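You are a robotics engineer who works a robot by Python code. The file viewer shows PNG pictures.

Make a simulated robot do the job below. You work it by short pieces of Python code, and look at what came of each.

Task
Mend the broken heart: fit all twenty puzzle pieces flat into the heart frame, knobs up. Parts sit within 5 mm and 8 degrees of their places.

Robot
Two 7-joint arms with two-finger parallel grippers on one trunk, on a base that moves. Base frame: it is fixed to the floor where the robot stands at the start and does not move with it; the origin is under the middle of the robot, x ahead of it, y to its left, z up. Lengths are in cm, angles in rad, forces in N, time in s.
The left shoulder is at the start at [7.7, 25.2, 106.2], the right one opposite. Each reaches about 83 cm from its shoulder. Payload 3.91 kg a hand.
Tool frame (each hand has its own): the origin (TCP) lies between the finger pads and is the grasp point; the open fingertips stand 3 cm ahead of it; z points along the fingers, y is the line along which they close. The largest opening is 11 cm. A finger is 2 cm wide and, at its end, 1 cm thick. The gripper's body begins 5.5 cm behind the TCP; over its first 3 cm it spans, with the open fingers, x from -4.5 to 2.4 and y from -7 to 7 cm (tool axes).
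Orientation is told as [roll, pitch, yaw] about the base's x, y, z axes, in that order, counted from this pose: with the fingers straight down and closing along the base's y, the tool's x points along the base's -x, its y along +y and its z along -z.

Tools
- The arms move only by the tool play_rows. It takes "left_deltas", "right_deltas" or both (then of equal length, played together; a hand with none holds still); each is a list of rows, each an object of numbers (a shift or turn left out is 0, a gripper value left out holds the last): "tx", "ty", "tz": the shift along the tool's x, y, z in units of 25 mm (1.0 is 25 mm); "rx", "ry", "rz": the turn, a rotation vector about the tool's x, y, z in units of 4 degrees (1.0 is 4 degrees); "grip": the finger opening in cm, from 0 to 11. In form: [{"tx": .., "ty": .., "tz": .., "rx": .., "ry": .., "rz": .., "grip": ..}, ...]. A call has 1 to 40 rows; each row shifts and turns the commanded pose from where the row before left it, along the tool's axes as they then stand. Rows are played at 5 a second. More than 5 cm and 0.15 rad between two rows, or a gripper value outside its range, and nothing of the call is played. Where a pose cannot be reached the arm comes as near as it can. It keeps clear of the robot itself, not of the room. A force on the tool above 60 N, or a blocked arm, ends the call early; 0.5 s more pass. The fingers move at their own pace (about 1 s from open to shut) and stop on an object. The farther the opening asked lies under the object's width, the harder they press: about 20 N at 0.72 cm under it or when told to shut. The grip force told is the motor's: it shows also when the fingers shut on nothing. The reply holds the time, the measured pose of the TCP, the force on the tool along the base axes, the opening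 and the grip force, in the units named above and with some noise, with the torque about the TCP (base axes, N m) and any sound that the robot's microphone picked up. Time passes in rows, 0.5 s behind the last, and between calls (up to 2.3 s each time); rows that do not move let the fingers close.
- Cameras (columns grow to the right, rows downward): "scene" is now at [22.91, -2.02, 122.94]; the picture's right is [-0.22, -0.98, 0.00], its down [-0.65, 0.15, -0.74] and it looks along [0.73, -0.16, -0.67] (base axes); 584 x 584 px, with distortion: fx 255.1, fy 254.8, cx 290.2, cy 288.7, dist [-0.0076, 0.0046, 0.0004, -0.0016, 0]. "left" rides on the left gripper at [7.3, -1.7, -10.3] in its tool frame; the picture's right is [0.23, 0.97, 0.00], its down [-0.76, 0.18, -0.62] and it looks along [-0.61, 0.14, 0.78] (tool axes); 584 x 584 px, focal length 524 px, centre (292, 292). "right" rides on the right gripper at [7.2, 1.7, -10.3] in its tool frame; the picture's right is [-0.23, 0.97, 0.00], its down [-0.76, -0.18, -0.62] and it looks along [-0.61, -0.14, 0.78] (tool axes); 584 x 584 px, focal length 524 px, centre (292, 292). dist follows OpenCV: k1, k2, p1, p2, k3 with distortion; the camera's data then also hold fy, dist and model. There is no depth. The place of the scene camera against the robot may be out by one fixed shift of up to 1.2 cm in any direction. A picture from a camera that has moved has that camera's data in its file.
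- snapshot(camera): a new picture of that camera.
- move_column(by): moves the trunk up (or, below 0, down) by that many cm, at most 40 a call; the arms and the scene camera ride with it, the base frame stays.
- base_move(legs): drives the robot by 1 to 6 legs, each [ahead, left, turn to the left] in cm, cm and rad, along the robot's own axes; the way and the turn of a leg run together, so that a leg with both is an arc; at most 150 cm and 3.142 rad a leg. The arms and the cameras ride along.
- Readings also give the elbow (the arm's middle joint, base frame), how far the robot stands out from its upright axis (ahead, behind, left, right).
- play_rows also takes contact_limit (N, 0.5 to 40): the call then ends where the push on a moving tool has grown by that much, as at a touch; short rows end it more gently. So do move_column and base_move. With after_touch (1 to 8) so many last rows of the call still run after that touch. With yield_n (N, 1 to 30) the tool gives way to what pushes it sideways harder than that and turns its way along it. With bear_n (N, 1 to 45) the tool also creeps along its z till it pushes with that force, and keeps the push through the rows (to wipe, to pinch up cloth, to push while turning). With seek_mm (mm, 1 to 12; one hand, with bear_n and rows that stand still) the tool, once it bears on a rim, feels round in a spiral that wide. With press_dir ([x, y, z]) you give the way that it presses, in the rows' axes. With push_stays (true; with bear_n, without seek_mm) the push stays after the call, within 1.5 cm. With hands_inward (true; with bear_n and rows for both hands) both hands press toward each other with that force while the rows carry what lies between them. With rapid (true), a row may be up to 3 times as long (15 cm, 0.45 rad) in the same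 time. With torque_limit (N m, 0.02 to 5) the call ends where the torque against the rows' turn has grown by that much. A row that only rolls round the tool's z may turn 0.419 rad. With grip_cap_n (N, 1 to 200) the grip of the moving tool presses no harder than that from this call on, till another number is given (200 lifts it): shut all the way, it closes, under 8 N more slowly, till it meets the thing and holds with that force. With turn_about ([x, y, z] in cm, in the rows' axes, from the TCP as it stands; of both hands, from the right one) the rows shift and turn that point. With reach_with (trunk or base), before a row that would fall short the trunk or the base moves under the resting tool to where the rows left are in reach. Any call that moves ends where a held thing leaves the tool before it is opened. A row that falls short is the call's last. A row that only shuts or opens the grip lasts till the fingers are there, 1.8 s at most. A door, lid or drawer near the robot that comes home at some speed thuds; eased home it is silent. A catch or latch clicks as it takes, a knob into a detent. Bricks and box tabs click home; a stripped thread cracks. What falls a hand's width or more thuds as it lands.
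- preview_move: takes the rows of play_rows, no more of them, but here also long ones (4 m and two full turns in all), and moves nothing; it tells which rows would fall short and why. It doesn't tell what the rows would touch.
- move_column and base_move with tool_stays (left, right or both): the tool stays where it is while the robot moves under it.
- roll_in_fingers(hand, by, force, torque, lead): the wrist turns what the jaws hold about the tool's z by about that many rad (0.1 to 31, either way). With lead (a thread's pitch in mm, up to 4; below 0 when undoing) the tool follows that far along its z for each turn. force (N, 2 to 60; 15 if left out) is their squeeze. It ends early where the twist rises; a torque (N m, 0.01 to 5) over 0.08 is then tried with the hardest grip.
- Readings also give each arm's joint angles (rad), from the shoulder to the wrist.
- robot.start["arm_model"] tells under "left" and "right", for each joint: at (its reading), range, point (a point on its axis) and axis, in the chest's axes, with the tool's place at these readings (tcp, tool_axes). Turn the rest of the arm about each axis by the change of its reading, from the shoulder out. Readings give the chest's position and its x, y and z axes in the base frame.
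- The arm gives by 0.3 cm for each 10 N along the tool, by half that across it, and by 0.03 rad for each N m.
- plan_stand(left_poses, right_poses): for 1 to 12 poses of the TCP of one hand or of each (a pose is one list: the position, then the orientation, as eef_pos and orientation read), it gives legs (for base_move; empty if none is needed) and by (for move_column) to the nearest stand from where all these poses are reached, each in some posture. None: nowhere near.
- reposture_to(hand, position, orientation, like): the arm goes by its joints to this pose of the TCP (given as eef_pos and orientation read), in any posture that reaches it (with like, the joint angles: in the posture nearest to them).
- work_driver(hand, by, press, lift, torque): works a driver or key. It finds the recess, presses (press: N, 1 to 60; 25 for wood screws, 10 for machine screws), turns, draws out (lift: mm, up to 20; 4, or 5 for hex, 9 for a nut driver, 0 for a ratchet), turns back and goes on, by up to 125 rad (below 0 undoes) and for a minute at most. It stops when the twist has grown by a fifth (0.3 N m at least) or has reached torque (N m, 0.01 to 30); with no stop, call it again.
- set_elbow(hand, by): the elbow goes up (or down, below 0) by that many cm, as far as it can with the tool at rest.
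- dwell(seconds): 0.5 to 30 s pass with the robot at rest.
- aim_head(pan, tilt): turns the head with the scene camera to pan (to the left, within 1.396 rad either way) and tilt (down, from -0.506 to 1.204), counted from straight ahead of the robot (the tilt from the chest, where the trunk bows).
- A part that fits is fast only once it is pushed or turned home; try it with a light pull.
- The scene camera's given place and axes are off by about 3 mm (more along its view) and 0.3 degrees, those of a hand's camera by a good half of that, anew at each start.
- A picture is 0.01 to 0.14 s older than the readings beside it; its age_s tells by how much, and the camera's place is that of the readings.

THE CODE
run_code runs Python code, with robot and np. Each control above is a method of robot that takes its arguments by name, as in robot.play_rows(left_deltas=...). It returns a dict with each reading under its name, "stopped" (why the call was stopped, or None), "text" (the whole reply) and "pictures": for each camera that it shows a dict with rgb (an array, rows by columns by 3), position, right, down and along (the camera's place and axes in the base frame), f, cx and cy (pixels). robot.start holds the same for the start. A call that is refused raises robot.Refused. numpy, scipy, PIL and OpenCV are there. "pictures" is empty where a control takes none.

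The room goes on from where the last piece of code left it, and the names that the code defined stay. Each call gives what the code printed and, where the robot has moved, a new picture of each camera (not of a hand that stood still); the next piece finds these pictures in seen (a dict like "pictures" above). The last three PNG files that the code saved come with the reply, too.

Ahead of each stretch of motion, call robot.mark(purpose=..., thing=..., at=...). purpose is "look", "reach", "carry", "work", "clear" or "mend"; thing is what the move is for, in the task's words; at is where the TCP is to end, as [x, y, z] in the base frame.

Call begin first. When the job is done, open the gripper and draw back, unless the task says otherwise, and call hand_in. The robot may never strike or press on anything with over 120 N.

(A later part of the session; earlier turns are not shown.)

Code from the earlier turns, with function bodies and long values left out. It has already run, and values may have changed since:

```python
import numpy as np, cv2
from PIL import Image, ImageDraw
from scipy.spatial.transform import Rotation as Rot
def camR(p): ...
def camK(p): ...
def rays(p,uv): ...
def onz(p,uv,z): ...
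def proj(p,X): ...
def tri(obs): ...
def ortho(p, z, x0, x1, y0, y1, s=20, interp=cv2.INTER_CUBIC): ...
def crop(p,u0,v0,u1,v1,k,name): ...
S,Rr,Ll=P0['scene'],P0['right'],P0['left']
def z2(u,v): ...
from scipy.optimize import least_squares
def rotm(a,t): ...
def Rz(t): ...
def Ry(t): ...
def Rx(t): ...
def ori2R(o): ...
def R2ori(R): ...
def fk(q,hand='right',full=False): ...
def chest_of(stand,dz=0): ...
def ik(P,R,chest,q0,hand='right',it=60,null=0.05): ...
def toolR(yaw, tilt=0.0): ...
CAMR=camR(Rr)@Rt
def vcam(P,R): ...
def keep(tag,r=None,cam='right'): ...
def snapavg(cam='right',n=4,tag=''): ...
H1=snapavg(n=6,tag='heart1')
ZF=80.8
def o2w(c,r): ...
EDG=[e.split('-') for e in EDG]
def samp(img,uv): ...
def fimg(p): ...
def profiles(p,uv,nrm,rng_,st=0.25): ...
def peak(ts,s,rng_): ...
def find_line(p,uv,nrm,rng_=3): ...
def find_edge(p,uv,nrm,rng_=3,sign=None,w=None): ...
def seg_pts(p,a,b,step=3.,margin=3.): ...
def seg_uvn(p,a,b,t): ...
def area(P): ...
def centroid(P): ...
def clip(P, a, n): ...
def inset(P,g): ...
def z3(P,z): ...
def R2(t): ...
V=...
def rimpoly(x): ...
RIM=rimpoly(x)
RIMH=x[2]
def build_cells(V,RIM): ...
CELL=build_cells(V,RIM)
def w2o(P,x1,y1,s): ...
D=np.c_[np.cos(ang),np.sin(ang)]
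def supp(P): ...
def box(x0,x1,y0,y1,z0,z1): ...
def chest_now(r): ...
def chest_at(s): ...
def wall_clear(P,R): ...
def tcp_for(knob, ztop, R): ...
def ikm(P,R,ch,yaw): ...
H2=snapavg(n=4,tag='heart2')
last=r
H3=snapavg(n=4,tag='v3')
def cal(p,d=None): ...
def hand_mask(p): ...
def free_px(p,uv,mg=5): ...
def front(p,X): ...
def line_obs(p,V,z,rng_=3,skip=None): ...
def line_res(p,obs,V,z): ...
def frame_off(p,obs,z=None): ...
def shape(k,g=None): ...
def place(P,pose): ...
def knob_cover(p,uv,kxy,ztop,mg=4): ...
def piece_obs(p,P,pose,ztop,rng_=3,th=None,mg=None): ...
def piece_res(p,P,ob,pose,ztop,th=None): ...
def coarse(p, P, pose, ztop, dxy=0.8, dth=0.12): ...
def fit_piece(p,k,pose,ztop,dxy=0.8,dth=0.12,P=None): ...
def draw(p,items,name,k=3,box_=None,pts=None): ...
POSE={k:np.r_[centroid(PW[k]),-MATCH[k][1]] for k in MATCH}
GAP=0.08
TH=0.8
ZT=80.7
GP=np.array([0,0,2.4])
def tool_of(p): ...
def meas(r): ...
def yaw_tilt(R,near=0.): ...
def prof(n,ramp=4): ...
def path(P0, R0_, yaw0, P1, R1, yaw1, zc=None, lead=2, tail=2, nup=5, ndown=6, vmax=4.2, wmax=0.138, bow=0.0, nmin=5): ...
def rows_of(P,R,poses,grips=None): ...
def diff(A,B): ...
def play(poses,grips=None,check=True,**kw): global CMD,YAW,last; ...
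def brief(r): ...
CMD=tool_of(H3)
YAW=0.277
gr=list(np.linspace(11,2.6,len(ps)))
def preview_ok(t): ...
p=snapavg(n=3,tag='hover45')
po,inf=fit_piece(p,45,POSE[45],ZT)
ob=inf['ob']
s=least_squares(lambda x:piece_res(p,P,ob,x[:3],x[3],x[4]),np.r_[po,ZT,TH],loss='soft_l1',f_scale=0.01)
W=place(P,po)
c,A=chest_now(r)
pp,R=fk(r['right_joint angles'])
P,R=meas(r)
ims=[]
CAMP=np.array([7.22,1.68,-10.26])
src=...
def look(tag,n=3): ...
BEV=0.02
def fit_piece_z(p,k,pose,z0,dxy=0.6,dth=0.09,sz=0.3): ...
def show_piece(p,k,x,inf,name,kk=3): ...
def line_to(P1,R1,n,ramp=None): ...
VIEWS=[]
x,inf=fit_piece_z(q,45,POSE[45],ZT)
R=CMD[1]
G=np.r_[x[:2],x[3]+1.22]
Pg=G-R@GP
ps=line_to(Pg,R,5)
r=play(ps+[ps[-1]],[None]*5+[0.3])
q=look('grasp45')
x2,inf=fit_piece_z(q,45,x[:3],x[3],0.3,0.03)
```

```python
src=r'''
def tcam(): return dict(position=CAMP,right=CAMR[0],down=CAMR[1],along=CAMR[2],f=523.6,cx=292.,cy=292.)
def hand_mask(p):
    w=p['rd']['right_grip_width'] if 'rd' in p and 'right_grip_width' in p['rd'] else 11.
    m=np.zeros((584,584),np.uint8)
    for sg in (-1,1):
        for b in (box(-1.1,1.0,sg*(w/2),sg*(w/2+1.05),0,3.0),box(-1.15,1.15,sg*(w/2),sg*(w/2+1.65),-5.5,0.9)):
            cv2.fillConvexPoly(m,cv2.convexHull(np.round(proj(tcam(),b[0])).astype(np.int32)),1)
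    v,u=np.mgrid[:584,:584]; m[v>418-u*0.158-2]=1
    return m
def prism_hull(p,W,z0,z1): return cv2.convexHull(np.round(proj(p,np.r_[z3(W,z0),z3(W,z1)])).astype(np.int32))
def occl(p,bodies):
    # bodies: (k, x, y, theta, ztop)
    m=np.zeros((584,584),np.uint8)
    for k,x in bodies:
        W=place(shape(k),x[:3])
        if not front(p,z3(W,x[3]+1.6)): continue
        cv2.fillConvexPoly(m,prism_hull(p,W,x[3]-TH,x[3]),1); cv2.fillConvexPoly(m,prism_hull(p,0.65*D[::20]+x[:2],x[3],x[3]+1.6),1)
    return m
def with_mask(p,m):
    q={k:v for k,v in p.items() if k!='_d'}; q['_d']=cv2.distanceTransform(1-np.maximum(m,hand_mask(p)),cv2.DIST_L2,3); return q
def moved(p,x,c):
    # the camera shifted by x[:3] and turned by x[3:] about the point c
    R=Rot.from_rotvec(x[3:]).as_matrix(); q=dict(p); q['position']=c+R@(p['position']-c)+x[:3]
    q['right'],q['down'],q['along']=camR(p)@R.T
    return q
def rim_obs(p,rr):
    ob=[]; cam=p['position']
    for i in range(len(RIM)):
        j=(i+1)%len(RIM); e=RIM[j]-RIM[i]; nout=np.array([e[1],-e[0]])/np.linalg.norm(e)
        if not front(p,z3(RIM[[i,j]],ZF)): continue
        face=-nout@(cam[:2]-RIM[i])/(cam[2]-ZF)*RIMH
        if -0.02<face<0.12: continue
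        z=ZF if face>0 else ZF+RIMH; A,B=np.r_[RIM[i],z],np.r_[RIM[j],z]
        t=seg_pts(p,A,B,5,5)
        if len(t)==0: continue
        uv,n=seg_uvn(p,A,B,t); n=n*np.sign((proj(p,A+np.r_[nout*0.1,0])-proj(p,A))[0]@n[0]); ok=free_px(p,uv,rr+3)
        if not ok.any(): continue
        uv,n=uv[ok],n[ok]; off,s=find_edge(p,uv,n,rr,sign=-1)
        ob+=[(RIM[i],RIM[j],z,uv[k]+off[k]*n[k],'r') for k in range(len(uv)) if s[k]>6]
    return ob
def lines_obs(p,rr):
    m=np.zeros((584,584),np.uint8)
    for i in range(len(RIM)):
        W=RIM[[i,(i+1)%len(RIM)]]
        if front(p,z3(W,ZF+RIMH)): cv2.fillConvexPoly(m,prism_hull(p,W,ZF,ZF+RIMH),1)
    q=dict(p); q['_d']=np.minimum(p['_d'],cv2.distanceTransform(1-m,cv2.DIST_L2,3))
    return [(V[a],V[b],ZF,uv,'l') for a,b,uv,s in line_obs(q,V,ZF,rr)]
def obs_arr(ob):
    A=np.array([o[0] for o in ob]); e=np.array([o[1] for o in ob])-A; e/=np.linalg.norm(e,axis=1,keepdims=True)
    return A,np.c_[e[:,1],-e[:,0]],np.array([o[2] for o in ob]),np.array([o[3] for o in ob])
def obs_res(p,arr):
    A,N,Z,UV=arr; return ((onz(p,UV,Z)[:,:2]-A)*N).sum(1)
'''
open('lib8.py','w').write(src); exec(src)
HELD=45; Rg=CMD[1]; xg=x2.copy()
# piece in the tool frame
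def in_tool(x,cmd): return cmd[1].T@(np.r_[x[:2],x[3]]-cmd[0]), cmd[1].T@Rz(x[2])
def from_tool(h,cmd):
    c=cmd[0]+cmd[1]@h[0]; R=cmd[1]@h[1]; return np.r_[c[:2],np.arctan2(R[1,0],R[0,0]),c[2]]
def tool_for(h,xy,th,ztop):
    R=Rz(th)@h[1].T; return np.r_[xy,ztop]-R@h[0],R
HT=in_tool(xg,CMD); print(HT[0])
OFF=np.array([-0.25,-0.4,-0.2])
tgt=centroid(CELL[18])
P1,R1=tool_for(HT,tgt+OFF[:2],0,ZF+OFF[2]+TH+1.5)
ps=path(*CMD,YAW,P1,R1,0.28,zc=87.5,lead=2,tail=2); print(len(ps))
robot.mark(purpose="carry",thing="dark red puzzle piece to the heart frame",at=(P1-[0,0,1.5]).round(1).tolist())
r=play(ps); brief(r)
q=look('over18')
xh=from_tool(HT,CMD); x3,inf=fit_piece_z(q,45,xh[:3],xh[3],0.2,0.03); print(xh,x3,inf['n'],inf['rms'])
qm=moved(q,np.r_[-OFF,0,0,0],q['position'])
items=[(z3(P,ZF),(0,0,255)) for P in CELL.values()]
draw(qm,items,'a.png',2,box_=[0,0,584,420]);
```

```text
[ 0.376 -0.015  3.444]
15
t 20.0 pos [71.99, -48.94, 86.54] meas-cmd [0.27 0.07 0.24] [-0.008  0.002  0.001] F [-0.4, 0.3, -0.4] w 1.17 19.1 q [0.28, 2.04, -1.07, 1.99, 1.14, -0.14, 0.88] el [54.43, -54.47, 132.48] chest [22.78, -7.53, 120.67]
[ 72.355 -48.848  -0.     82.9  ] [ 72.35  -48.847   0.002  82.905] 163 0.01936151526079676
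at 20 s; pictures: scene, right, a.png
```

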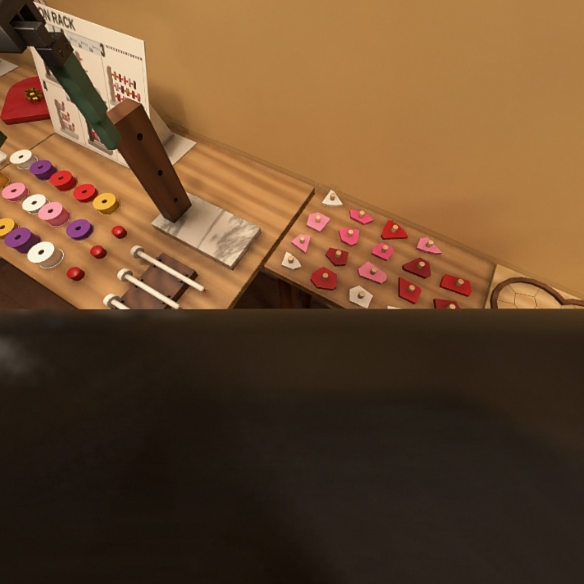

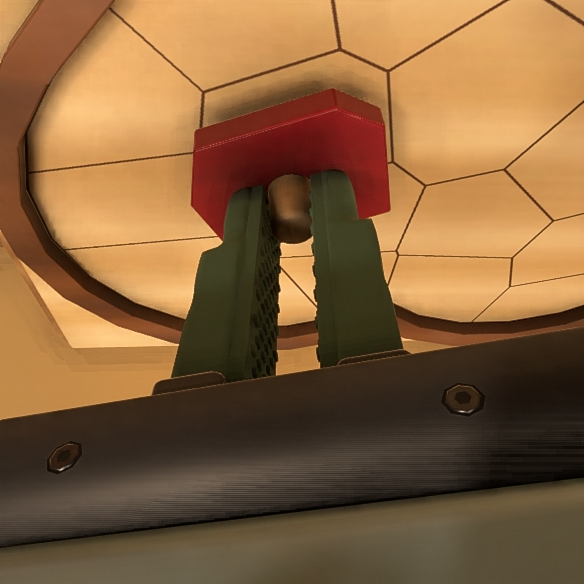

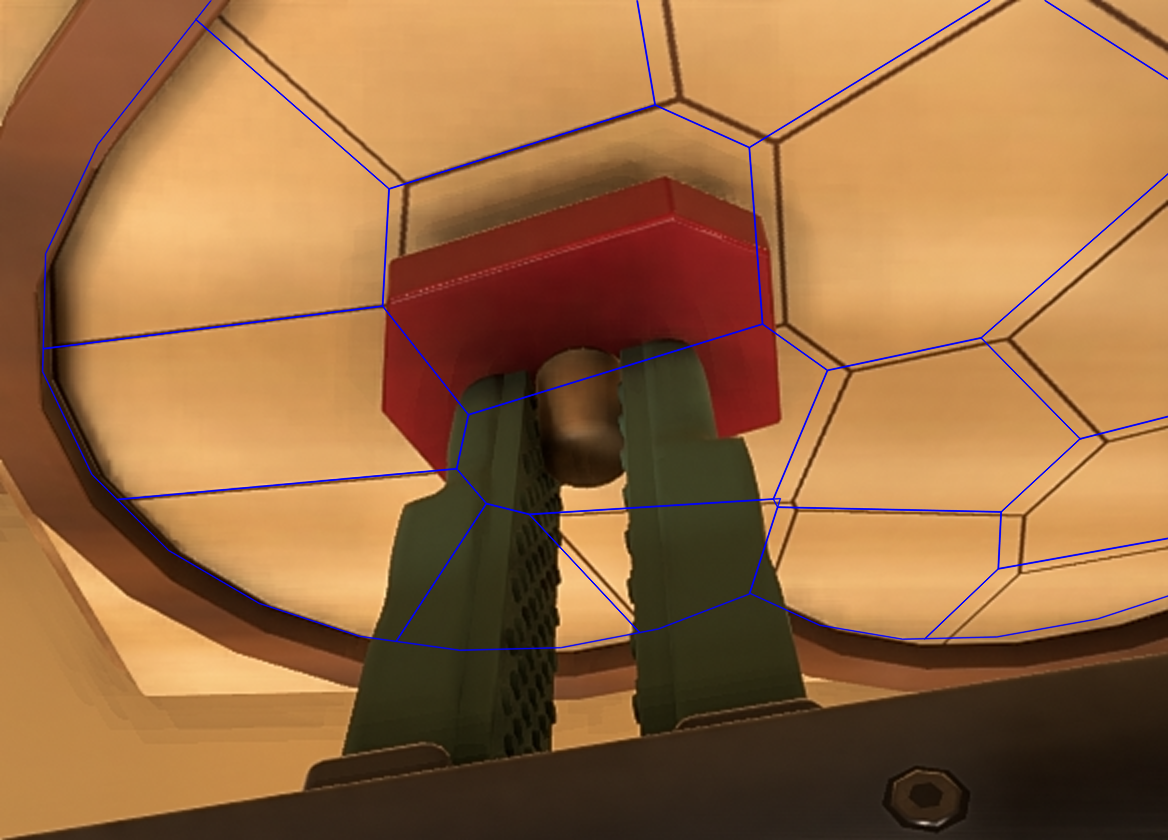

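```python
src=r'''
PLACED={}
def placed_obs(p0,rr,extra):
    ob=[]
    for k,x in PLACED.items():
        if not front(p0,z3(place(shape(k),x[:3]),x[3]+1.6)): continue
        u=proj(p0,np.r_[x[:2],x[3]])[0]
        if u[0]<-120 or u[0]>700 or u[1]<-120 or u[1]>480: continue
        # other bodies hide what lies under the top plane only; knobs and the held piece hide all
        m=occl(p0,extra)
        for k2,x2 in PLACED.items():
            if k2!=k and front(p0,[np.r_[x2[:2],x2[3]+1.6]]): cv2.fillConvexPoly(m,prism_hull(p0,0.65*D[::20]+x2[:2],x2[3],x2[3]+1.6),1)
        W=place(shape(k),x[:3])
        for o in piece_obs(with_mask(p0,m),shape(k),x[:3],x[3],rr):
            if o[5]==0: ob.append((W[o[0]],W[o[1]],x[3],o[3],'p'))
    return ob
def locate(q,x0,held=None,search=0.6,use_placed=False):
    # the camera's pose in the frame's model; x0: first guess of the correction
    c=CMD[0]+CMD[1]@GP if 'cmd' not in q else q['cmd'][0]+q['cmd'][1]@GP
    hm=occl(q,[held]) if held else np.zeros((584,584),np.uint8)
    x=np.array(x0,float)
    def masked(x):
        p=moved(q,x,c); return with_mask(p,np.maximum(hm,occl(p,list(PLACED.items()))))
    if search:
        p=masked(x); g=cv2.GaussianBlur(np.log(fimg(q).mean(2)+10),(0,0),2.0); L=np.clip(cv2.Laplacian(g,-1),0,0.03)
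        X=np.concatenate([V[a]+np.linspace(0.1,0.85,8)[:,None]*(V[b]-V[a]) for a,b in EDG]); X=z3(X,ZF); X=X[(X-p['position'])@p['along']>5]
        X=X[free_px(p,proj(p,X),10)]; best=(-1,None); gs=np.arange(-search,search+1e-6,0.05)
        for a in gs:
            for b in gs:
                u=np.clip(np.round(proj(p,X-[a,b,0])).astype(int),0,583); s=L[u[:,1],u[:,0]].sum()
                if s>best[0]: best=(s,(a,b))
        x[:2]+=best[1]
    xp=x.copy()
    for rr in (6,4,2.5,2):
        p=masked(x); ob=lines_obs(p,rr)+rim_obs(p,rr); arr=obs_arr(ob)
        wt=np.array([1 if o[4]=='l' else 0.5 for o in ob])
        s=least_squares(lambda x:np.r_[wt*obs_res(moved(q,x,c),arr),0.03*(x[:3]-xp[:3])/0.3,0.03*(x[3:]-xp[3:])/0.005],x,loss='soft_l1',f_scale=0.01,x_scale=[1,1,1,.05,.05,.05]); x=s.x
    d=s.fun[:-6]/wt; kd=np.array([o[4] for o in ob]); J=s.jac
    inf=dict(nl=int((kd=='l').sum()),nr=int((kd=='r').sum()),rms=float(np.sqrt(np.mean(d**2))),sig=0.012*np.sqrt(np.diag(np.linalg.pinv(J.T@J))*8),ob=ob,d=d,kd=kd)
    return moved(q,x,c),x,inf
'''
open('lib9.py','w').write(src); exec(src)
pm,xc,inf=locate(q,np.r_[-OFF,0,0,0],held=(45,x3)); print(xc,inf['nl'],inf['nr'],inf['rms'],inf['sig'])
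for kd in 'lr': print(kd,np.mean(inf['d'][inf['kd']==kd]),np.std(inf['d'][inf['kd']==kd]))
x4,inf2=fit_piece_z(pm,45,x3[:3]+[xc[0],xc[1],xc[5]],x3[3]+xc[2],0.1,0.03); print(x4,tgt,inf2['rms'],x4[3]-TH-ZF)
items=[(z3(P,ZF),(0,0,255)) for P in CELL.values()]+[(z3(place(shape(45),x4[:3]),x4[3]),(0,255,255))]
draw(pm,items,'a.png',2,box_=[0,0,584,420],pts=[o[3] for o in inf['ob']]+[o[3] for o in inf2['ob']]);
print('given cam - virtual',q['given']['position']-q['position'],Rot.from_matrix(camR(q['given']).T@camR(q)).as_rotvec())
```

```text
[ 0.5    0.139 -0.07  -0.007 -0.001 -0.002] 360 116 0.01244295245283068 [0.008 0.005 0.01  0.001 0.001 0.001]
l 0.0003469056603757311 0.003241943957045669
r 0.004166012855530945 0.02418631532356737
[ 72.85  -48.718   0.004  82.839] [ 72.605 -48.448] 0.0185350331090893 1.2388800255322678
given cam - virtual [0.315 0.246 0.161] [-0.006 -0.001  0.   ]
at 20 s; pictures: a.png
```

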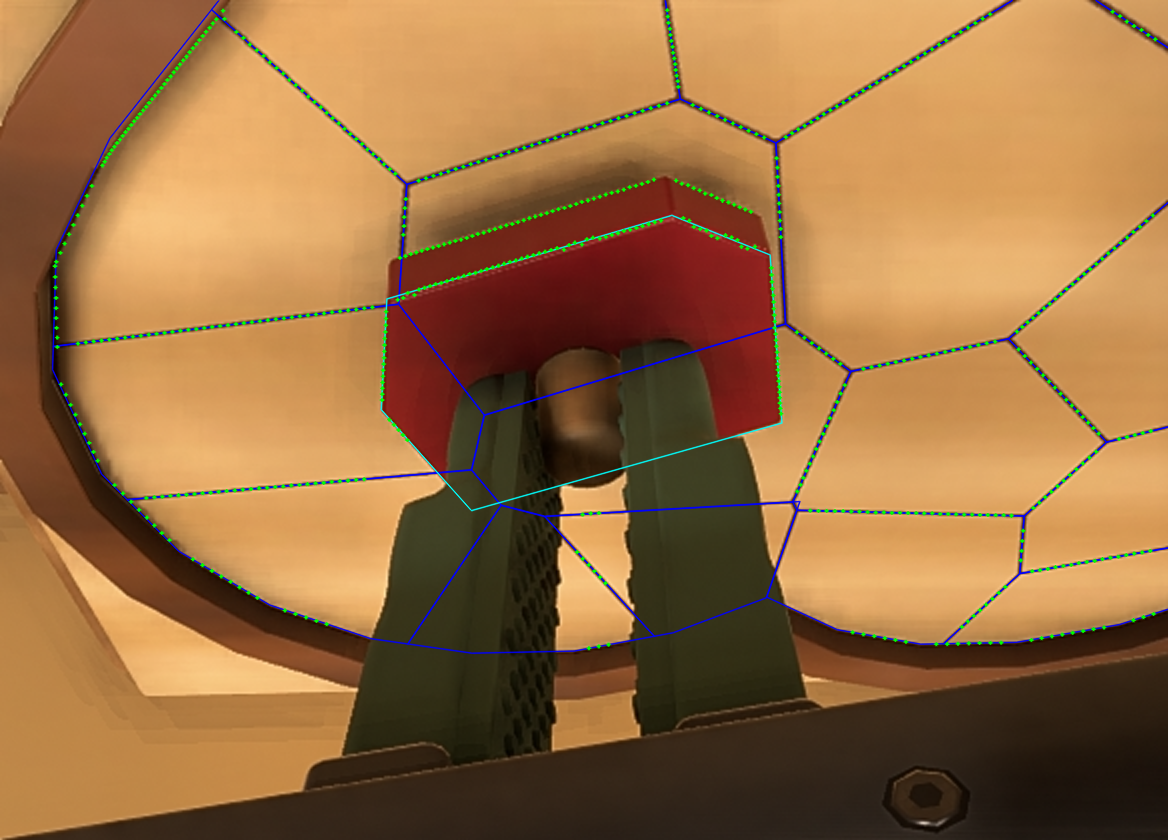

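```python
src=r'''
def lower_path(xm,target,gap=0.02):
    # xm: held piece in the model (x,y,theta,ztop); first the side step, then straight down
    P0,R0_=CMD; h=xm[3]-TH-ZF-gap; dth=target[2]-xm[2]; d=np.r_[target[:2]-xm[:2],0]
    c=np.r_[from_tool(HT,CMD)[:2],P0[2]]
    free=np.clip(h-TH-0.15,0,None); out=[]
    for s,dz in ((0.6,0.4*free),(1,0.8*free),(1,free+0.1),(1,free+0.45*(h-free)),(1,free+0.82*(h-free)),(1,h)):
        Q=Rz(dth*s); out.append((c+Q@(P0-c)+d*s-[0,0,dz],Q@R0_))
    return out
'''
open('lib10.py','w').write(src); exec(src)
ps=lower_path(x4,np.r_[tgt,0])
r=play(ps,contact_limit=5); brief(r)
q=look('down18')
xh=from_tool(HT,CMD); x3,inf=fit_piece_z(q,45,xh[:3],xh[3],0.1,0.03); print(xh,x3)
pm,xc2,inf=locate(q,xc,held=(45,x3),search=0.15); print(xc2,inf['nl'],inf['nr'],inf['rms'])
x4,inf2=fit_piece_z(pm,45,x3[:3]+[xc2[0],xc2[1],xc2[5]],x3[3]+xc2[2],0.1,0.03); print(x4,tgt,inf2['rms'],x4[3]-TH-ZF)
items=[(z3(P,ZF),(0,0,255)) for P in CELL.values()]+[(z3(place(shape(45),x4[:3]),x4[3]),(0,255,255))]
crop(q,150,50,450,300,4,'a.png')
```

```text
t 21.9 pos [71.66, -48.72, 85.28] meas-cmd [0.19 0.02 0.2 ] [-0.008  0.002  0.005] F [-0.4, -0.5, 0.0] w 1.17 19.0 q [0.35, 1.99, -1.11, 1.99, 1.08, -0.18, 0.91] el [54.04, -54.86, 131.23] chest [22.79, -7.52, 120.67]
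[ 72.11  -48.578  -0.004  81.681] [ 72.033 -48.559  -0.01   81.764]
[ 0.468  0.082  0.056 -0.006 -0.001  0.002] 330 114 0.01414093970859285
[ 72.477 -48.496  -0.002  81.86 ] [ 72.605 -48.448] 0.0217457711693168 0.26015343917225664
at 22 s; pictures: scene, right, a.png
```

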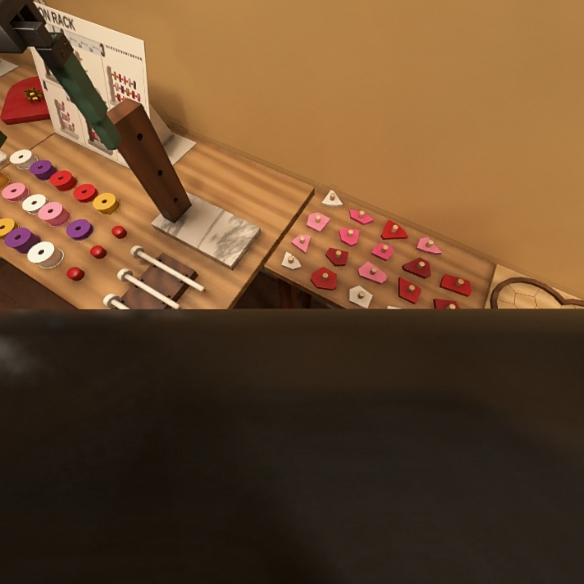

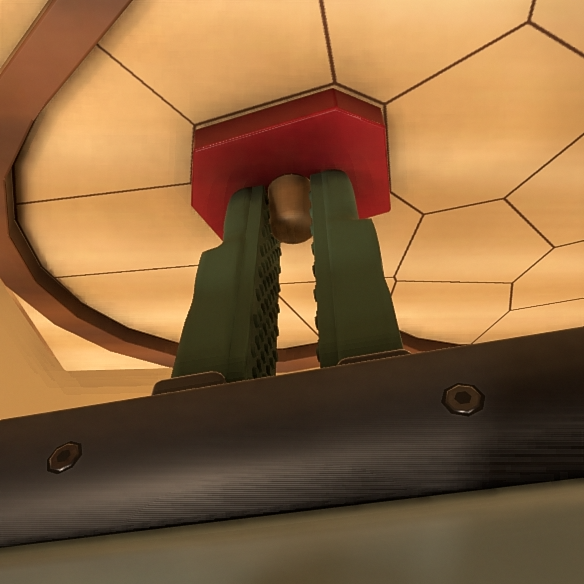

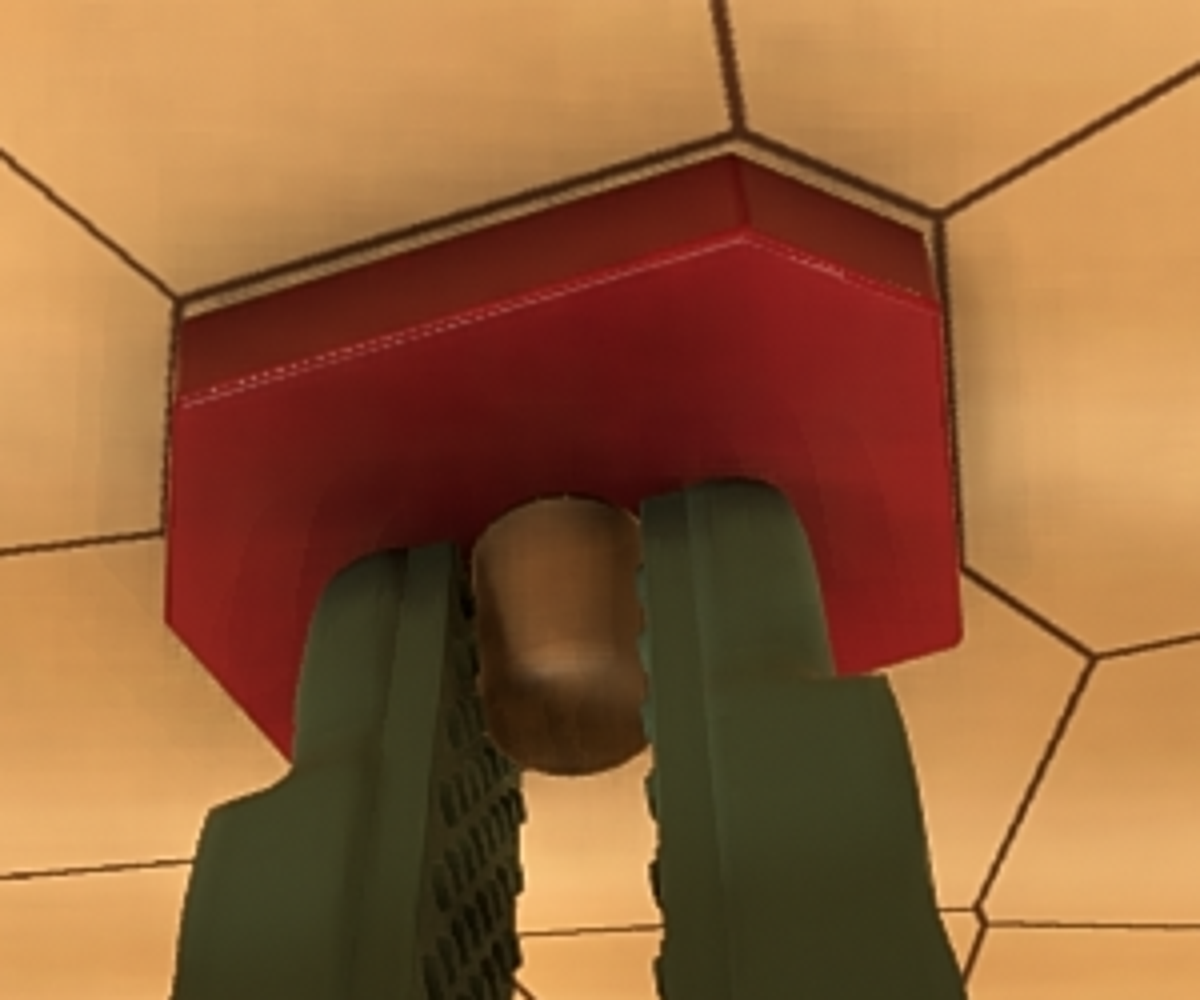

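```python
qa=VIEWS[-1]; qh=VIEWS[-2]
xh0=from_tool(HT,qh['cmd']); xa,inf=fit_piece_z(qh,45,xh0[:3],xh0[3],0.1,0.03); HT=in_tool(xa,qh['cmd'])
q=look('down18b')
xh=from_tool(HT,CMD)
pm,xc2,inf=locate(q,xc2,held=(45,xh),search=0); print(xc2,inf['nl'],inf['nr'],inf['rms'])
def to_model(x,xc,cmd):
    c=cmd[0]+cmd[1]@GP; R=Rot.from_rotvec(xc[3:]).as_matrix(); X=c+R@(np.r_[x[:2],x[3]]-c)+xc[:3]
    return np.r_[X[:2],x[2]+xc[5],X[2]]
xm=to_model(xh,xc2,CMD); print(xm,tgt,xm[3]-TH-ZF)
for v in (qh,qa,q): print(v['given']['position']-v['position'],Rot.from_matrix(camR(v['given']).T@camR(v)).as_rotvec())
print(last['text'])
```

```text
[ 0.468  0.082  0.056 -0.006 -0.001  0.002] 331 113 0.014067316450367589
[ 72.574 -48.502   0.001  81.742] [ 72.605 -48.448] 0.14221312325292956
[0.315 0.246 0.161] [-0.006 -0.001  0.   ]
[0.225 0.022 0.15 ] [-0.005 -0.001  0.004]
[0.225 0.022 0.15 ] [-0.005 -0.001  0.004]
time_s: 21.9
left_eef_pos: [42.48, 32.47, 119.4]
left_orientation: [0.002, 0.0, 0.527]
left_contact_force: [0.9, 0.8, -0.3]
left_moment: [-0.01, 0.0, 0.01]
left_grip_width: 10.99
left_grasp_force: 0.0
left_joint angles: [2.04, 0.887, -1.136, 1.998, -1.251, 2.014, -1.937]
left_elbow: [19.47, 47.22, 124.05]
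right_eef_pos: [71.66, -48.72, 85.28]
right_orientation: [-0.008, -0.296, 0.279]
right_contact_force: [-0.4, -0.5, 0.0]
right_moment: [0.01, -0.01, -0.01]
right_grip_width: 1.17
right_grasp_force: 19.0
right_joint angles: [0.347, 1.993, -1.112, 1.988, 1.08, -0.18, 0.906]
right_elbow: [54.04, -54.86, 131.23]
right joints allow a turn about the tool's z of: [2.443, -6.283]
trunk travel left (down, up): [-45.9, 5.5]
robot x, y, heading: [20.21, -8.84, 0.52]
stands out: [44.4, 28.0, 56.7, 66.6]
chest position: [22.79, -7.52, 120.67]
chest axes: [[0.816, 0.4729, -0.3324], [-0.5014, 0.8652, 0.0], [0.2876, 0.1667, 0.9431]]
head pan, tilt: [0.0, 1.15]
at 22 s; pictures: none, as the robot has not moved
```

```python
def nudge_pose(xm,target,dz):
    P0,R0_=CMD; Q=Rz(target[2]-xm[2]); c=np.r_[from_tool(HT,CMD)[:2],P0[2]]
    return c+Q@(P0-c)+np.r_[target[:2]-xm[:2],dz],Q@R0_
ps=line_to(*nudge_pose(xm,np.r_[tgt,0],-0.16),2)
r=play(ps,contact_limit=5); brief(r)
q=look('down18c')
xh=from_tool(HT,CMD)
pm,xc2,inf=locate(q,xc2,held=(45,xh),search=0); print(xc2,inf['nl'],inf['nr'],inf['rms'])
xm=to_model(xh,xc2,CMD); print(xm,tgt,xm[3]-TH-ZF)
crop(q,150,50,450,300,4,'a.png')
```

```text
STOPPED time_s: 23.2
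left_eef_pos: [42.46, 32.47, 119.41]
left_orientation: [0.001, 0.0, 0.527]
left_contact_force: [0.3, -0.7, 1.3]
left_moment: [0.0, 0.02, -0.06]
left_grip_width: 10.99
left_grasp_force: 0.0
left_joint angles: [2.04, 0.887, -1.136, 1.997, -1.251, 2.016, -1.937]
left_elbow: [19.47, 47.22, 124.05]
right_eef_pos: [71.68, -48.71, 85.28]
right_orientation: [-0.008, -0.296, 0.279]
right_contact_force: [-0.8, 0.1, 0.6]
right_moment: [0.02, 0.01, -0.01]
right_grip_width: 1.17
right_grasp_force: 18.5
right_joint angles: [0.356, 1.993, -1.121, 1.99, 1.073, -0.182, 0.909]
right_elbow: [53.62, -55.12, 131.39]
right joints allow a turn about the tool's z of: [2.443, -6.283]
trunk travel left (down, up): [-45.7, 5.7]
robot x, y, heading: [20.2, -8.84, 0.52]
stands out: [44.4, 28.0, 56.8, 66.6]
chest position: [22.78, -7.51, 120.66]
chest axes: [[0.816, 0.4729, -0.3325], [-0.5014, 0.8652, -0.0001], [0.2877, 0.1668, 0.9431]]
head pan, tilt: [0.0, 1.15]
stopped in row 2 (right hand): the force on the tool changed by as much as was asked; the commanded pose now lies on the row's line, as far along as the tool got
t 23.2 pos [71.68, -48.71, 85.28] meas-cmd [ 0.18 -0.02  0.36] [-0.008  0.002  0.006] F [-0.8, 0.1, 0.6] w 1.17 18.5 q [0.36, 1.99, -1.12, 1.99, 1.07, -0.18, 0.91] el [53.62, -55.12, 131.39] chest [22.78, -7.51, 120.66]
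[ 0.344 -0.018  0.187 -0.007 -0.001  0.003] 326 111 0.014311065628381638
[ 72.481 -48.549   0.001  81.713] [ 72.605 -48.448] 0.11259894735664489
at 23 s; pictures: scene, a.png
```

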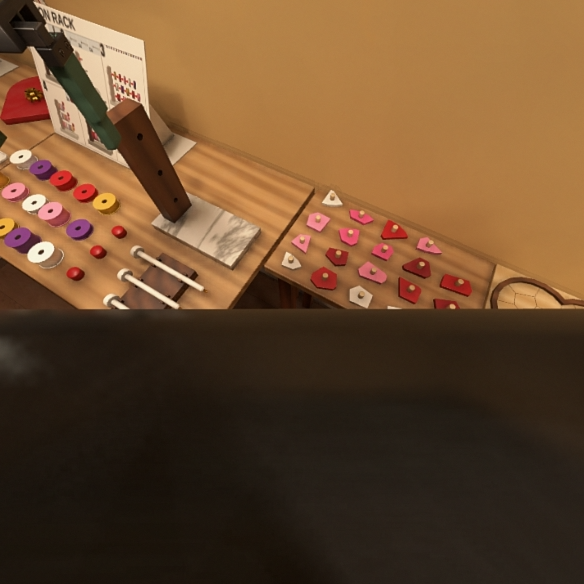

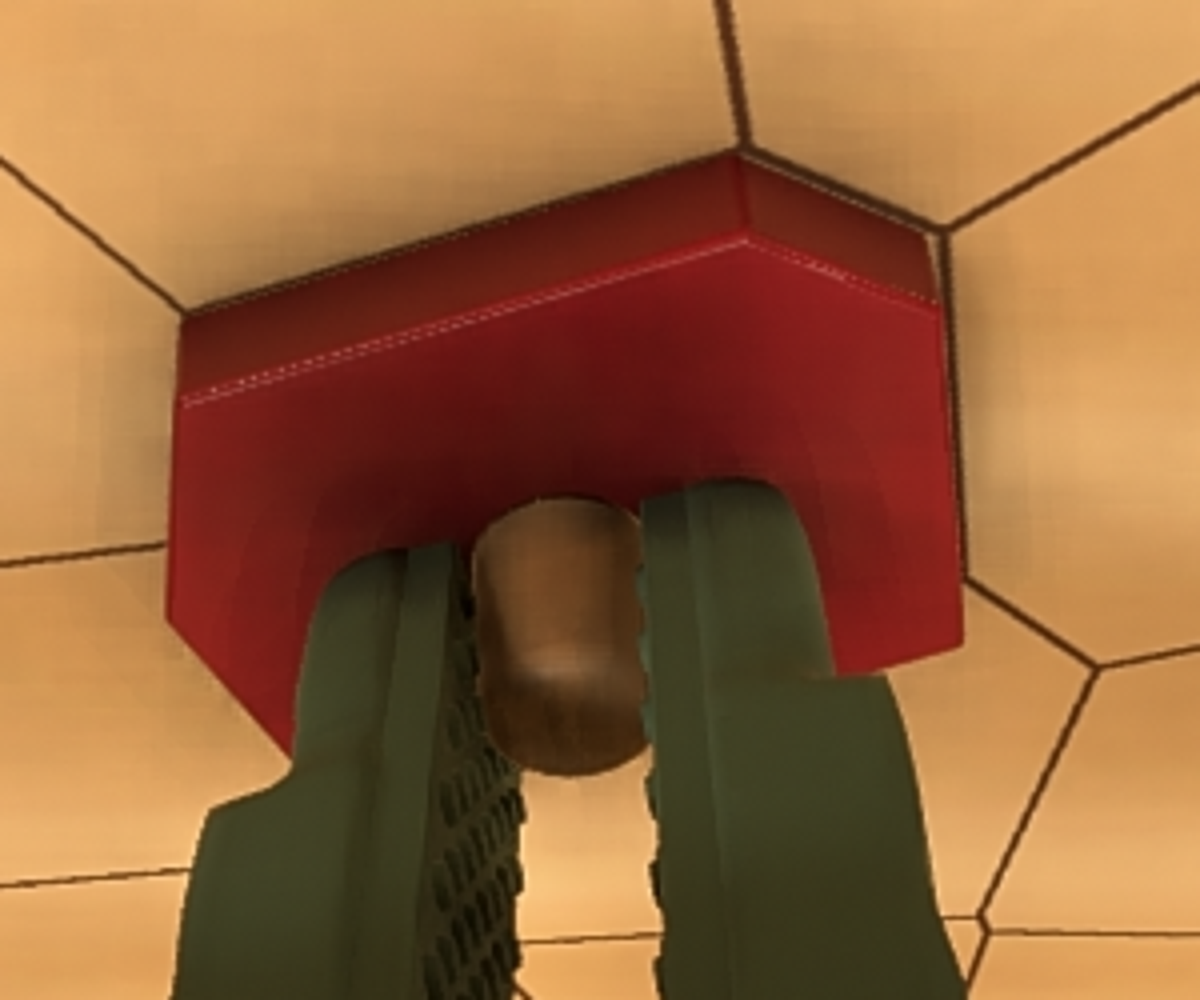

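```python
print([ (lambda c,A,q:(c+A@fk(q)[0]).round(3))(*chest_now(v['rd']),v['rd']['right_joint angles']) for v in VIEWS[2:]])
# same pixels of the held piece, seen from the camera as it stands now (piece on the floor)
xh0=from_tool(HT,qh['cmd']); ob=piece_obs(qh,shape(45),xh0[:3],xh0[3],2.5); kd=np.array([o[5] for o in ob]); I=np.array([o[0] for o in ob])
P=shape(45)
for zb in (0,0.05,0.11):
    def res(x): return piece_res(pm,P,ob,x[:3],ZF+zb+x[3],x[3])-x[4]+x[5]*(kd==1)
    s=least_squares(res,np.r_[xm[:3],0.8,0,0.02],loss='soft_l1',f_scale=0.01); print(zb,s.x,np.std(s.fun))
    print('  ',[(int(i),int(k_),round(float(np.median(s.fun[(I==i)&(kd==k_)])),3)) for i in set(I) for k_ in (0,1,2) if ((I==i)&(kd==k_)).sum()>2])
im=draw(qh,[(z3(place(P,xh0[:3]),xh0[3]),(0,255,255)),(z3(place(P,xh0[:3]),xh0[3]-TH),(0,0,255))],'a.png',10,box_=[290,75,400,230],pts=[o[3] for o in ob])
crop(qh,290,75,400,230,10,'b.png')
```

```text
[array([ 71.929, -48.854,  86.301]), array([ 71.622, -48.628,  85.181]), array([ 71.622, -48.628,  85.181]), array([ 71.505, -48.699,  85.174])]
0 [ 72.599 -48.538   0.009   0.813   0.029  -0.019] 0.018299788972265953
   [(0, 1, -0.009), (0, 2, 0.015), (1, 1, 0.002), (1, 2, -0.003), (2, 0, 0.002), (3, 0, 0.0), (5, 0, -0.002)]
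0.05 [ 72.551 -48.543   0.009   0.812   0.016  -0.02 ] 0.018171073178980653
   [(0, 1, -0.011), (0, 2, 0.012), (1, 1, 0.002), (1, 2, -0.003), (2, 0, 0.001), (3, 0, 0.0), (5, 0, -0.001)]
0.11 [ 72.493 -48.55    0.009   0.81    0.001  -0.022] 0.018077379636047487
   [(0, 1, -0.014), (0, 2, 0.01), (1, 1, 0.002), (1, 2, -0.003), (2, 0, 0.001), (3, 0, 0.0), (5, 0, -0.001)]
at 23 s; pictures: a.png, b.png
```

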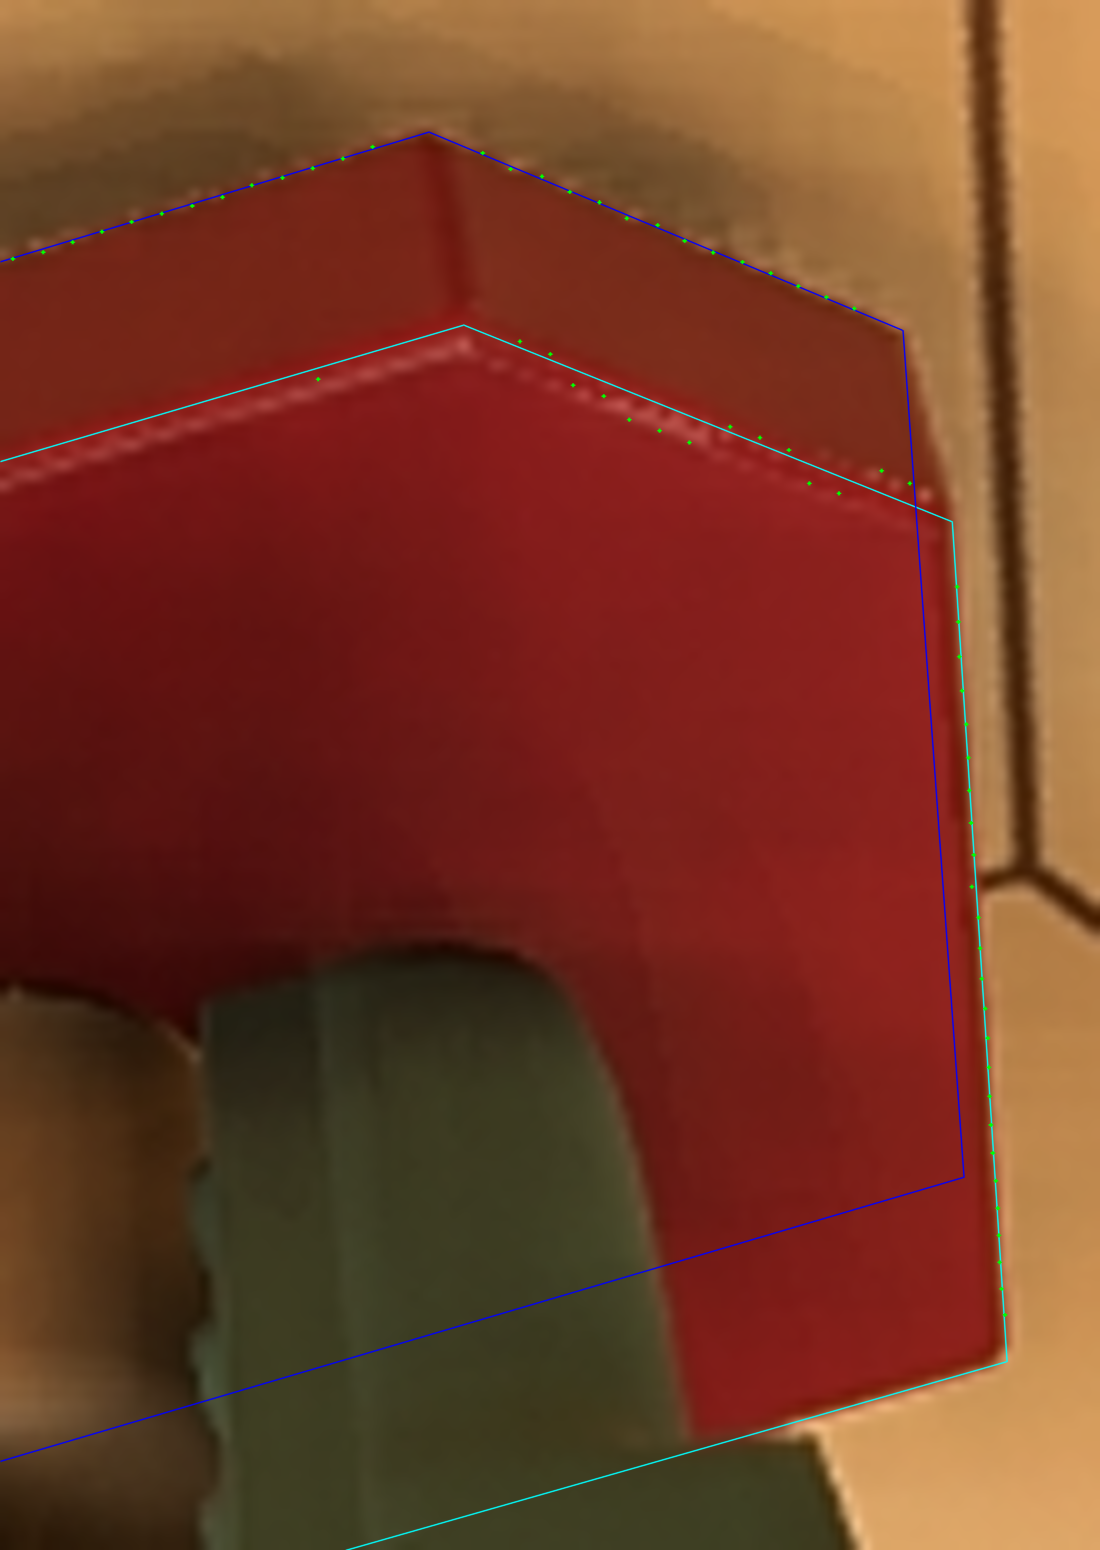

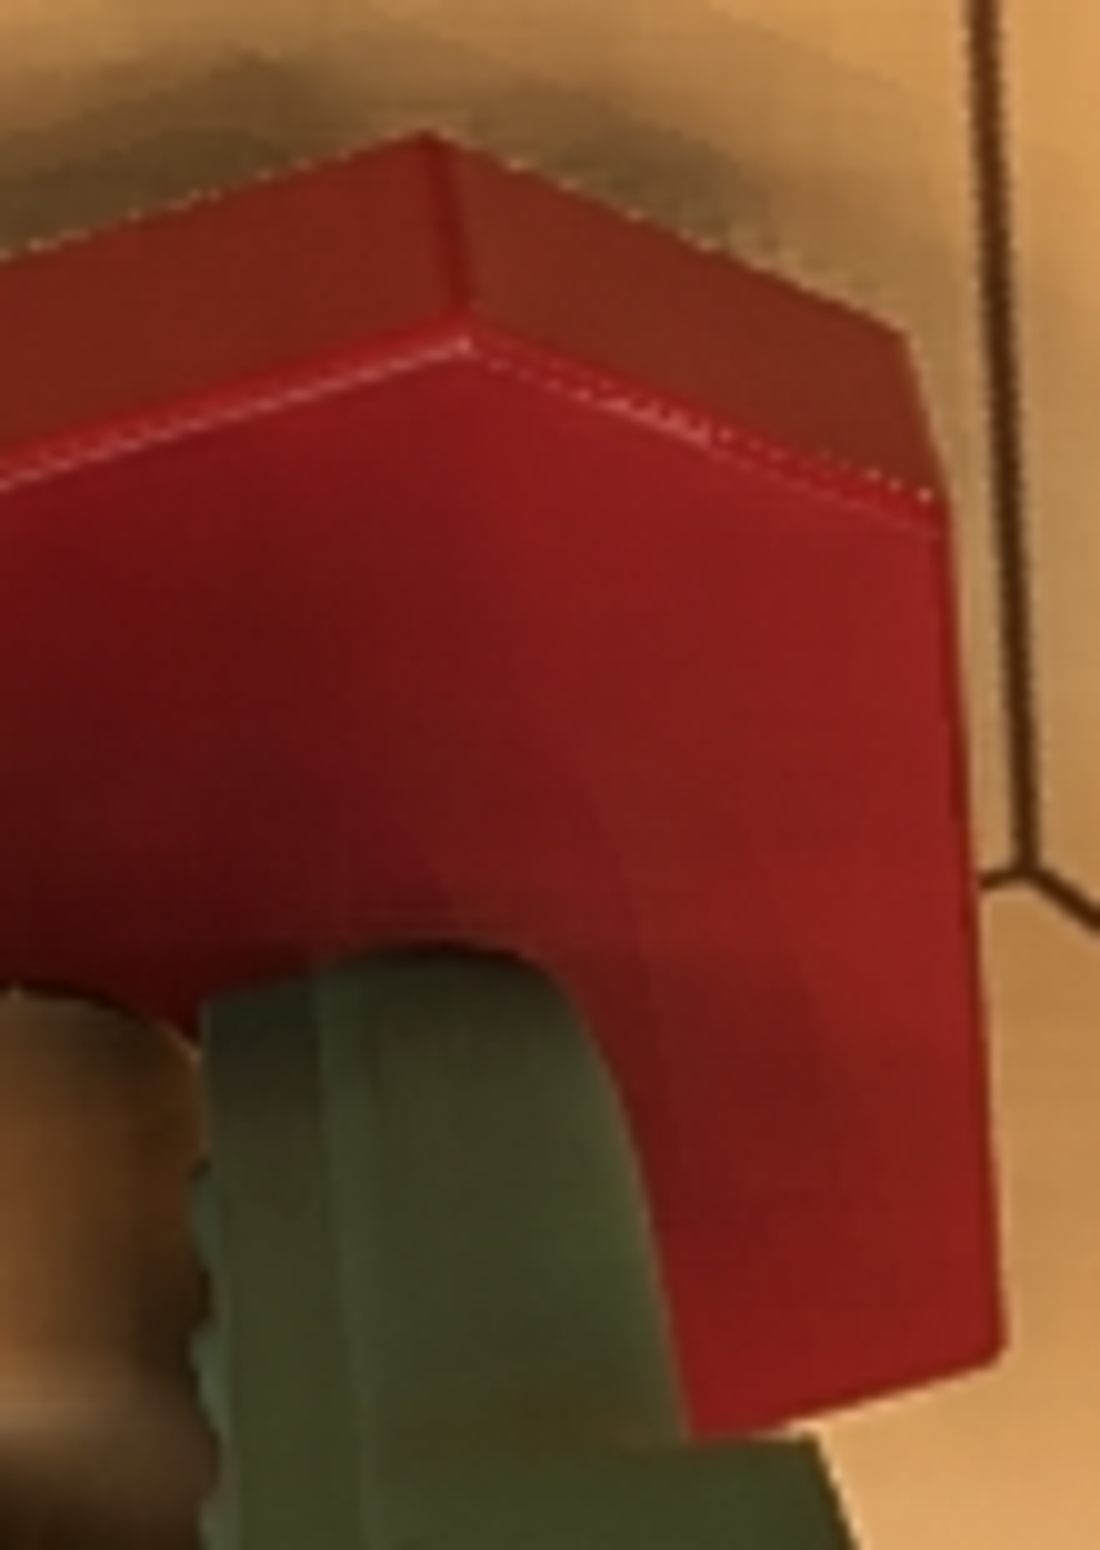

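```python
FAR={}
for nm,v in (('Rr',Rr),('H1',H1),('H2',H2),('H3',H3)):
    v=dict(v); v.pop('_d',None); v['rd']={'right_grip_width':11.}; v['cmd']=tool_of(v)
    pf,xf,inf=locate(v,np.zeros(6),search=0.5); FAR[nm]=with_mask(pf,np.zeros((584,584),np.uint8)); print(nm,xf,inf['nl'],inf['nr'],np.std(inf['d'][inf['kd']=='l']),np.std(inf['d'][inf['kd']=='r']))
k=35; P=shape(k)
obs={}
for nm in ('Rr','H3'):
    po,inf=fit_piece(FAR[nm],k,POSE[k],80.8); print(nm,po,inf['n'],inf['rms']); obs[nm]=[o for o in piece_obs(FAR[nm],P,po,80.8,2.5) if o[5]!=1]
s=least_squares(lambda x:np.concatenate([piece_res(FAR[nm],P,obs[nm],x[:3],x[3])-x[4] for nm in obs]),np.r_[po,80.8,0],loss='soft_l1',f_scale=0.01); print(s.x,np.std(s.fun)); zt=s.x[3]
for nm,k in (('H3',35),('H3',45),('H3',34),('Rr',25),('Rr',15)):
    P=shape(k); po,inf=fit_piece(FAR[nm],k,POSE[k],zt); ob=[o for o in piece_obs(FAR[nm],P,po,zt,2.5) if o[5]!=1]
    s=least_squares(lambda x:piece_res(FAR[nm],P,ob,x[:3],zt)-x[3],np.r_[po,0],loss='soft_l1',f_scale=0.01); print(nm,k,s.x[:3],'g',round(GAP-s.x[3],3),len(ob),np.std(s.fun).round(4))
```

```text
Rr [-0.009  0.036  0.003  0.001 -0.    -0.001] 120 60 0.009898984468810764 0.014350842147060915
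H1 [-0. -0.  0.  0.  0.  0.] 280 127 0.0048675934057763855 0.01738541938408244
H2 [ 0.048  0.132 -0.039  0.     0.002  0.001] 280 127 0.005091105984440804 0.016572165485514916
H3 [0.285 0.04  0.304 0.003 0.001 0.   ] 196 49 0.0039526598147705426 0.0201982184984809
Rr [ 74.895 -22.097  -3.135] 49 0.018375496919968735
H3 [ 75.15  -21.961  -3.137] 75 0.015171293367013346
[ 75.269 -21.9    -3.137  80.436   0.032] 0.024160327111467497
H3 35 [ 75.268 -21.891  -3.137] g 0.048 73 0.0133
H3 45 [ 82.652 -22.337  -0.276] g 0.049 53 0.0154
H3 34 [ 75.284 -12.545  -1.783] g 0.028 45 0.0059
Rr 25 [ 68.082 -21.993  -2.717] g 0.052 33 0.0075
Rr 15 [ 60.893 -22.043  -2.521] g 0.094 37 0.0105
at 23 s; pictures: none, as the robot has not moved
```

```python
src=r'''
BV=0.05
def piece_res2(p,P,ob,x,th=None,bt=None,bb=None,tilt=None):
    th=TH if th is None else th; bt=BV if bt is None else bt; bb=BV if bb is None else bb
    I=np.array([o[0] for o in ob]);J=np.array([o[1] for o in ob]);T=np.array([o[2] for o in ob]);UV=np.array([o[3] for o in ob]);K=np.array([o[5] for o in ob])
    if tilt is not None: p=moved(p,np.r_[0,0,0,-tilt[0],-tilt[1],0],np.r_[x[:2],x[3]])
    W=place(P,x[:3]); Z=x[3]-th*(1-T); Wd=onz(p,UV,Z)[:,:2]; e=W[J]-W[I]; e/=np.linalg.norm(e,axis=1,keepdims=True); n=np.c_[e[:,1],-e[:,0]]
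    tn=np.abs(((Wd-p['position'][:2])*n).sum(1))/(p['position'][2]-Z)
    return ((Wd-W[I])*n).sum(1)+np.where(K==0,bt,bb)*np.minimum(tn,1)*(K!=1)
'''
open('lib11.py','w').write(src); exec(src)
ob=[o for o in piece_obs(qh,shape(45),xh0[:3],xh0[3],2.5) if o[5]!=1]; kd=np.array([o[5] for o in ob]); I=np.array([o[0] for o in ob]); P=shape(45)
for bt,bb in ((0,0),(0.05,0.05),(0.05,0),(0.08,0.08)):
  for free_tilt in (0,1):
    def res(x): return np.r_[piece_res2(pm,P,ob,np.r_[x[:3],ZF+0.8],0.8,bt,bb,x[4:6]*free_tilt)-x[3],0.01*x[4:6]]
    s=least_squares(res,np.r_[xm[:3],0,0,0],loss='soft_l1',f_scale=0.01); print(bt,bb,s.x[:3].round(4),'g',round(GAP-s.x[3],3),s.x[4:],np.std(s.fun).round(4))
    d=s.fun[:-2]; print('    ',[(int(i),round(float(d[I==i][:4].mean()),3),round(float(d[I==i][-4:].mean()),3)) for i in set(I)])
```

```text
0 0 [ 72.602 -48.538   0.009] g 0.048 [0. 0.] 0.0075
     [(0, 0.015, 0.016), (1, 0.002, -0.0), (2, -0.003, 0.001), (3, 0.005, 0.006), (5, -0.013, 0.005)]
0 0 [ 72.583 -48.537   0.003] g 0.051 [-0.017  0.015] 0.0042
     [(0, 0.001, 0.007), (1, 0.001, 0.004), (2, 0.001, -0.002), (3, -0.001, 0.002), (5, -0.0, -0.003)]
0.05 0.05 [ 72.564 -48.539   0.009] g 0.051 [0. 0.] 0.0134
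     [(0, 0.011, 0.012), (1, 0.003, 0.001), (2, -0.006, -0.002), (3, 0.054, 0.056), (5, -0.013, 0.005)]
0.05 0.05 [ 72.587 -48.533  -0.004] g 0.044 [-0.015 -0.027] 0.005
     [(0, 0.008, 0.0), (1, -0.002, 0.008), (2, 0.004, -0.008), (3, 0.005, 0.003), (5, 0.001, -0.005)]
0.05 0 [ 72.608 -48.536   0.009] g 0.042 [0. 0.] 0.0096
     [(0, 0.014, 0.016), (1, 0.002, 0.001), (2, -0.005, -0.001), (3, 0.028, 0.03), (5, -0.013, 0.005)]
0.05 0 [ 72.608 -48.532  -0.001] g 0.041 [-0.017 -0.004] 0.0045
     [(0, 0.004, 0.004), (1, -0.001, 0.006), (2, 0.003, -0.005), (3, 0.002, 0.003), (5, 0.001, -0.004)]
0.08 0.08 [ 72.54  -48.54    0.008] g 0.054 [0. 0.] 0.0195
     [(0, 0.008, 0.009), (1, 0.004, 0.001), (2, -0.006, -0.003), (3, 0.087, 0.088), (5, -0.012, 0.005)]
0.08 0.08 [ 72.588 -48.53   -0.007] g 0.04 [-0.014 -0.052] 0.0062
     [(0, 0.013, -0.004), (1, -0.003, 0.009), (2, 0.005, -0.012), (3, 0.008, 0.004), (5, 0.002, -0.005)]
at 23 s; pictures: none, as the robot has not moved
```

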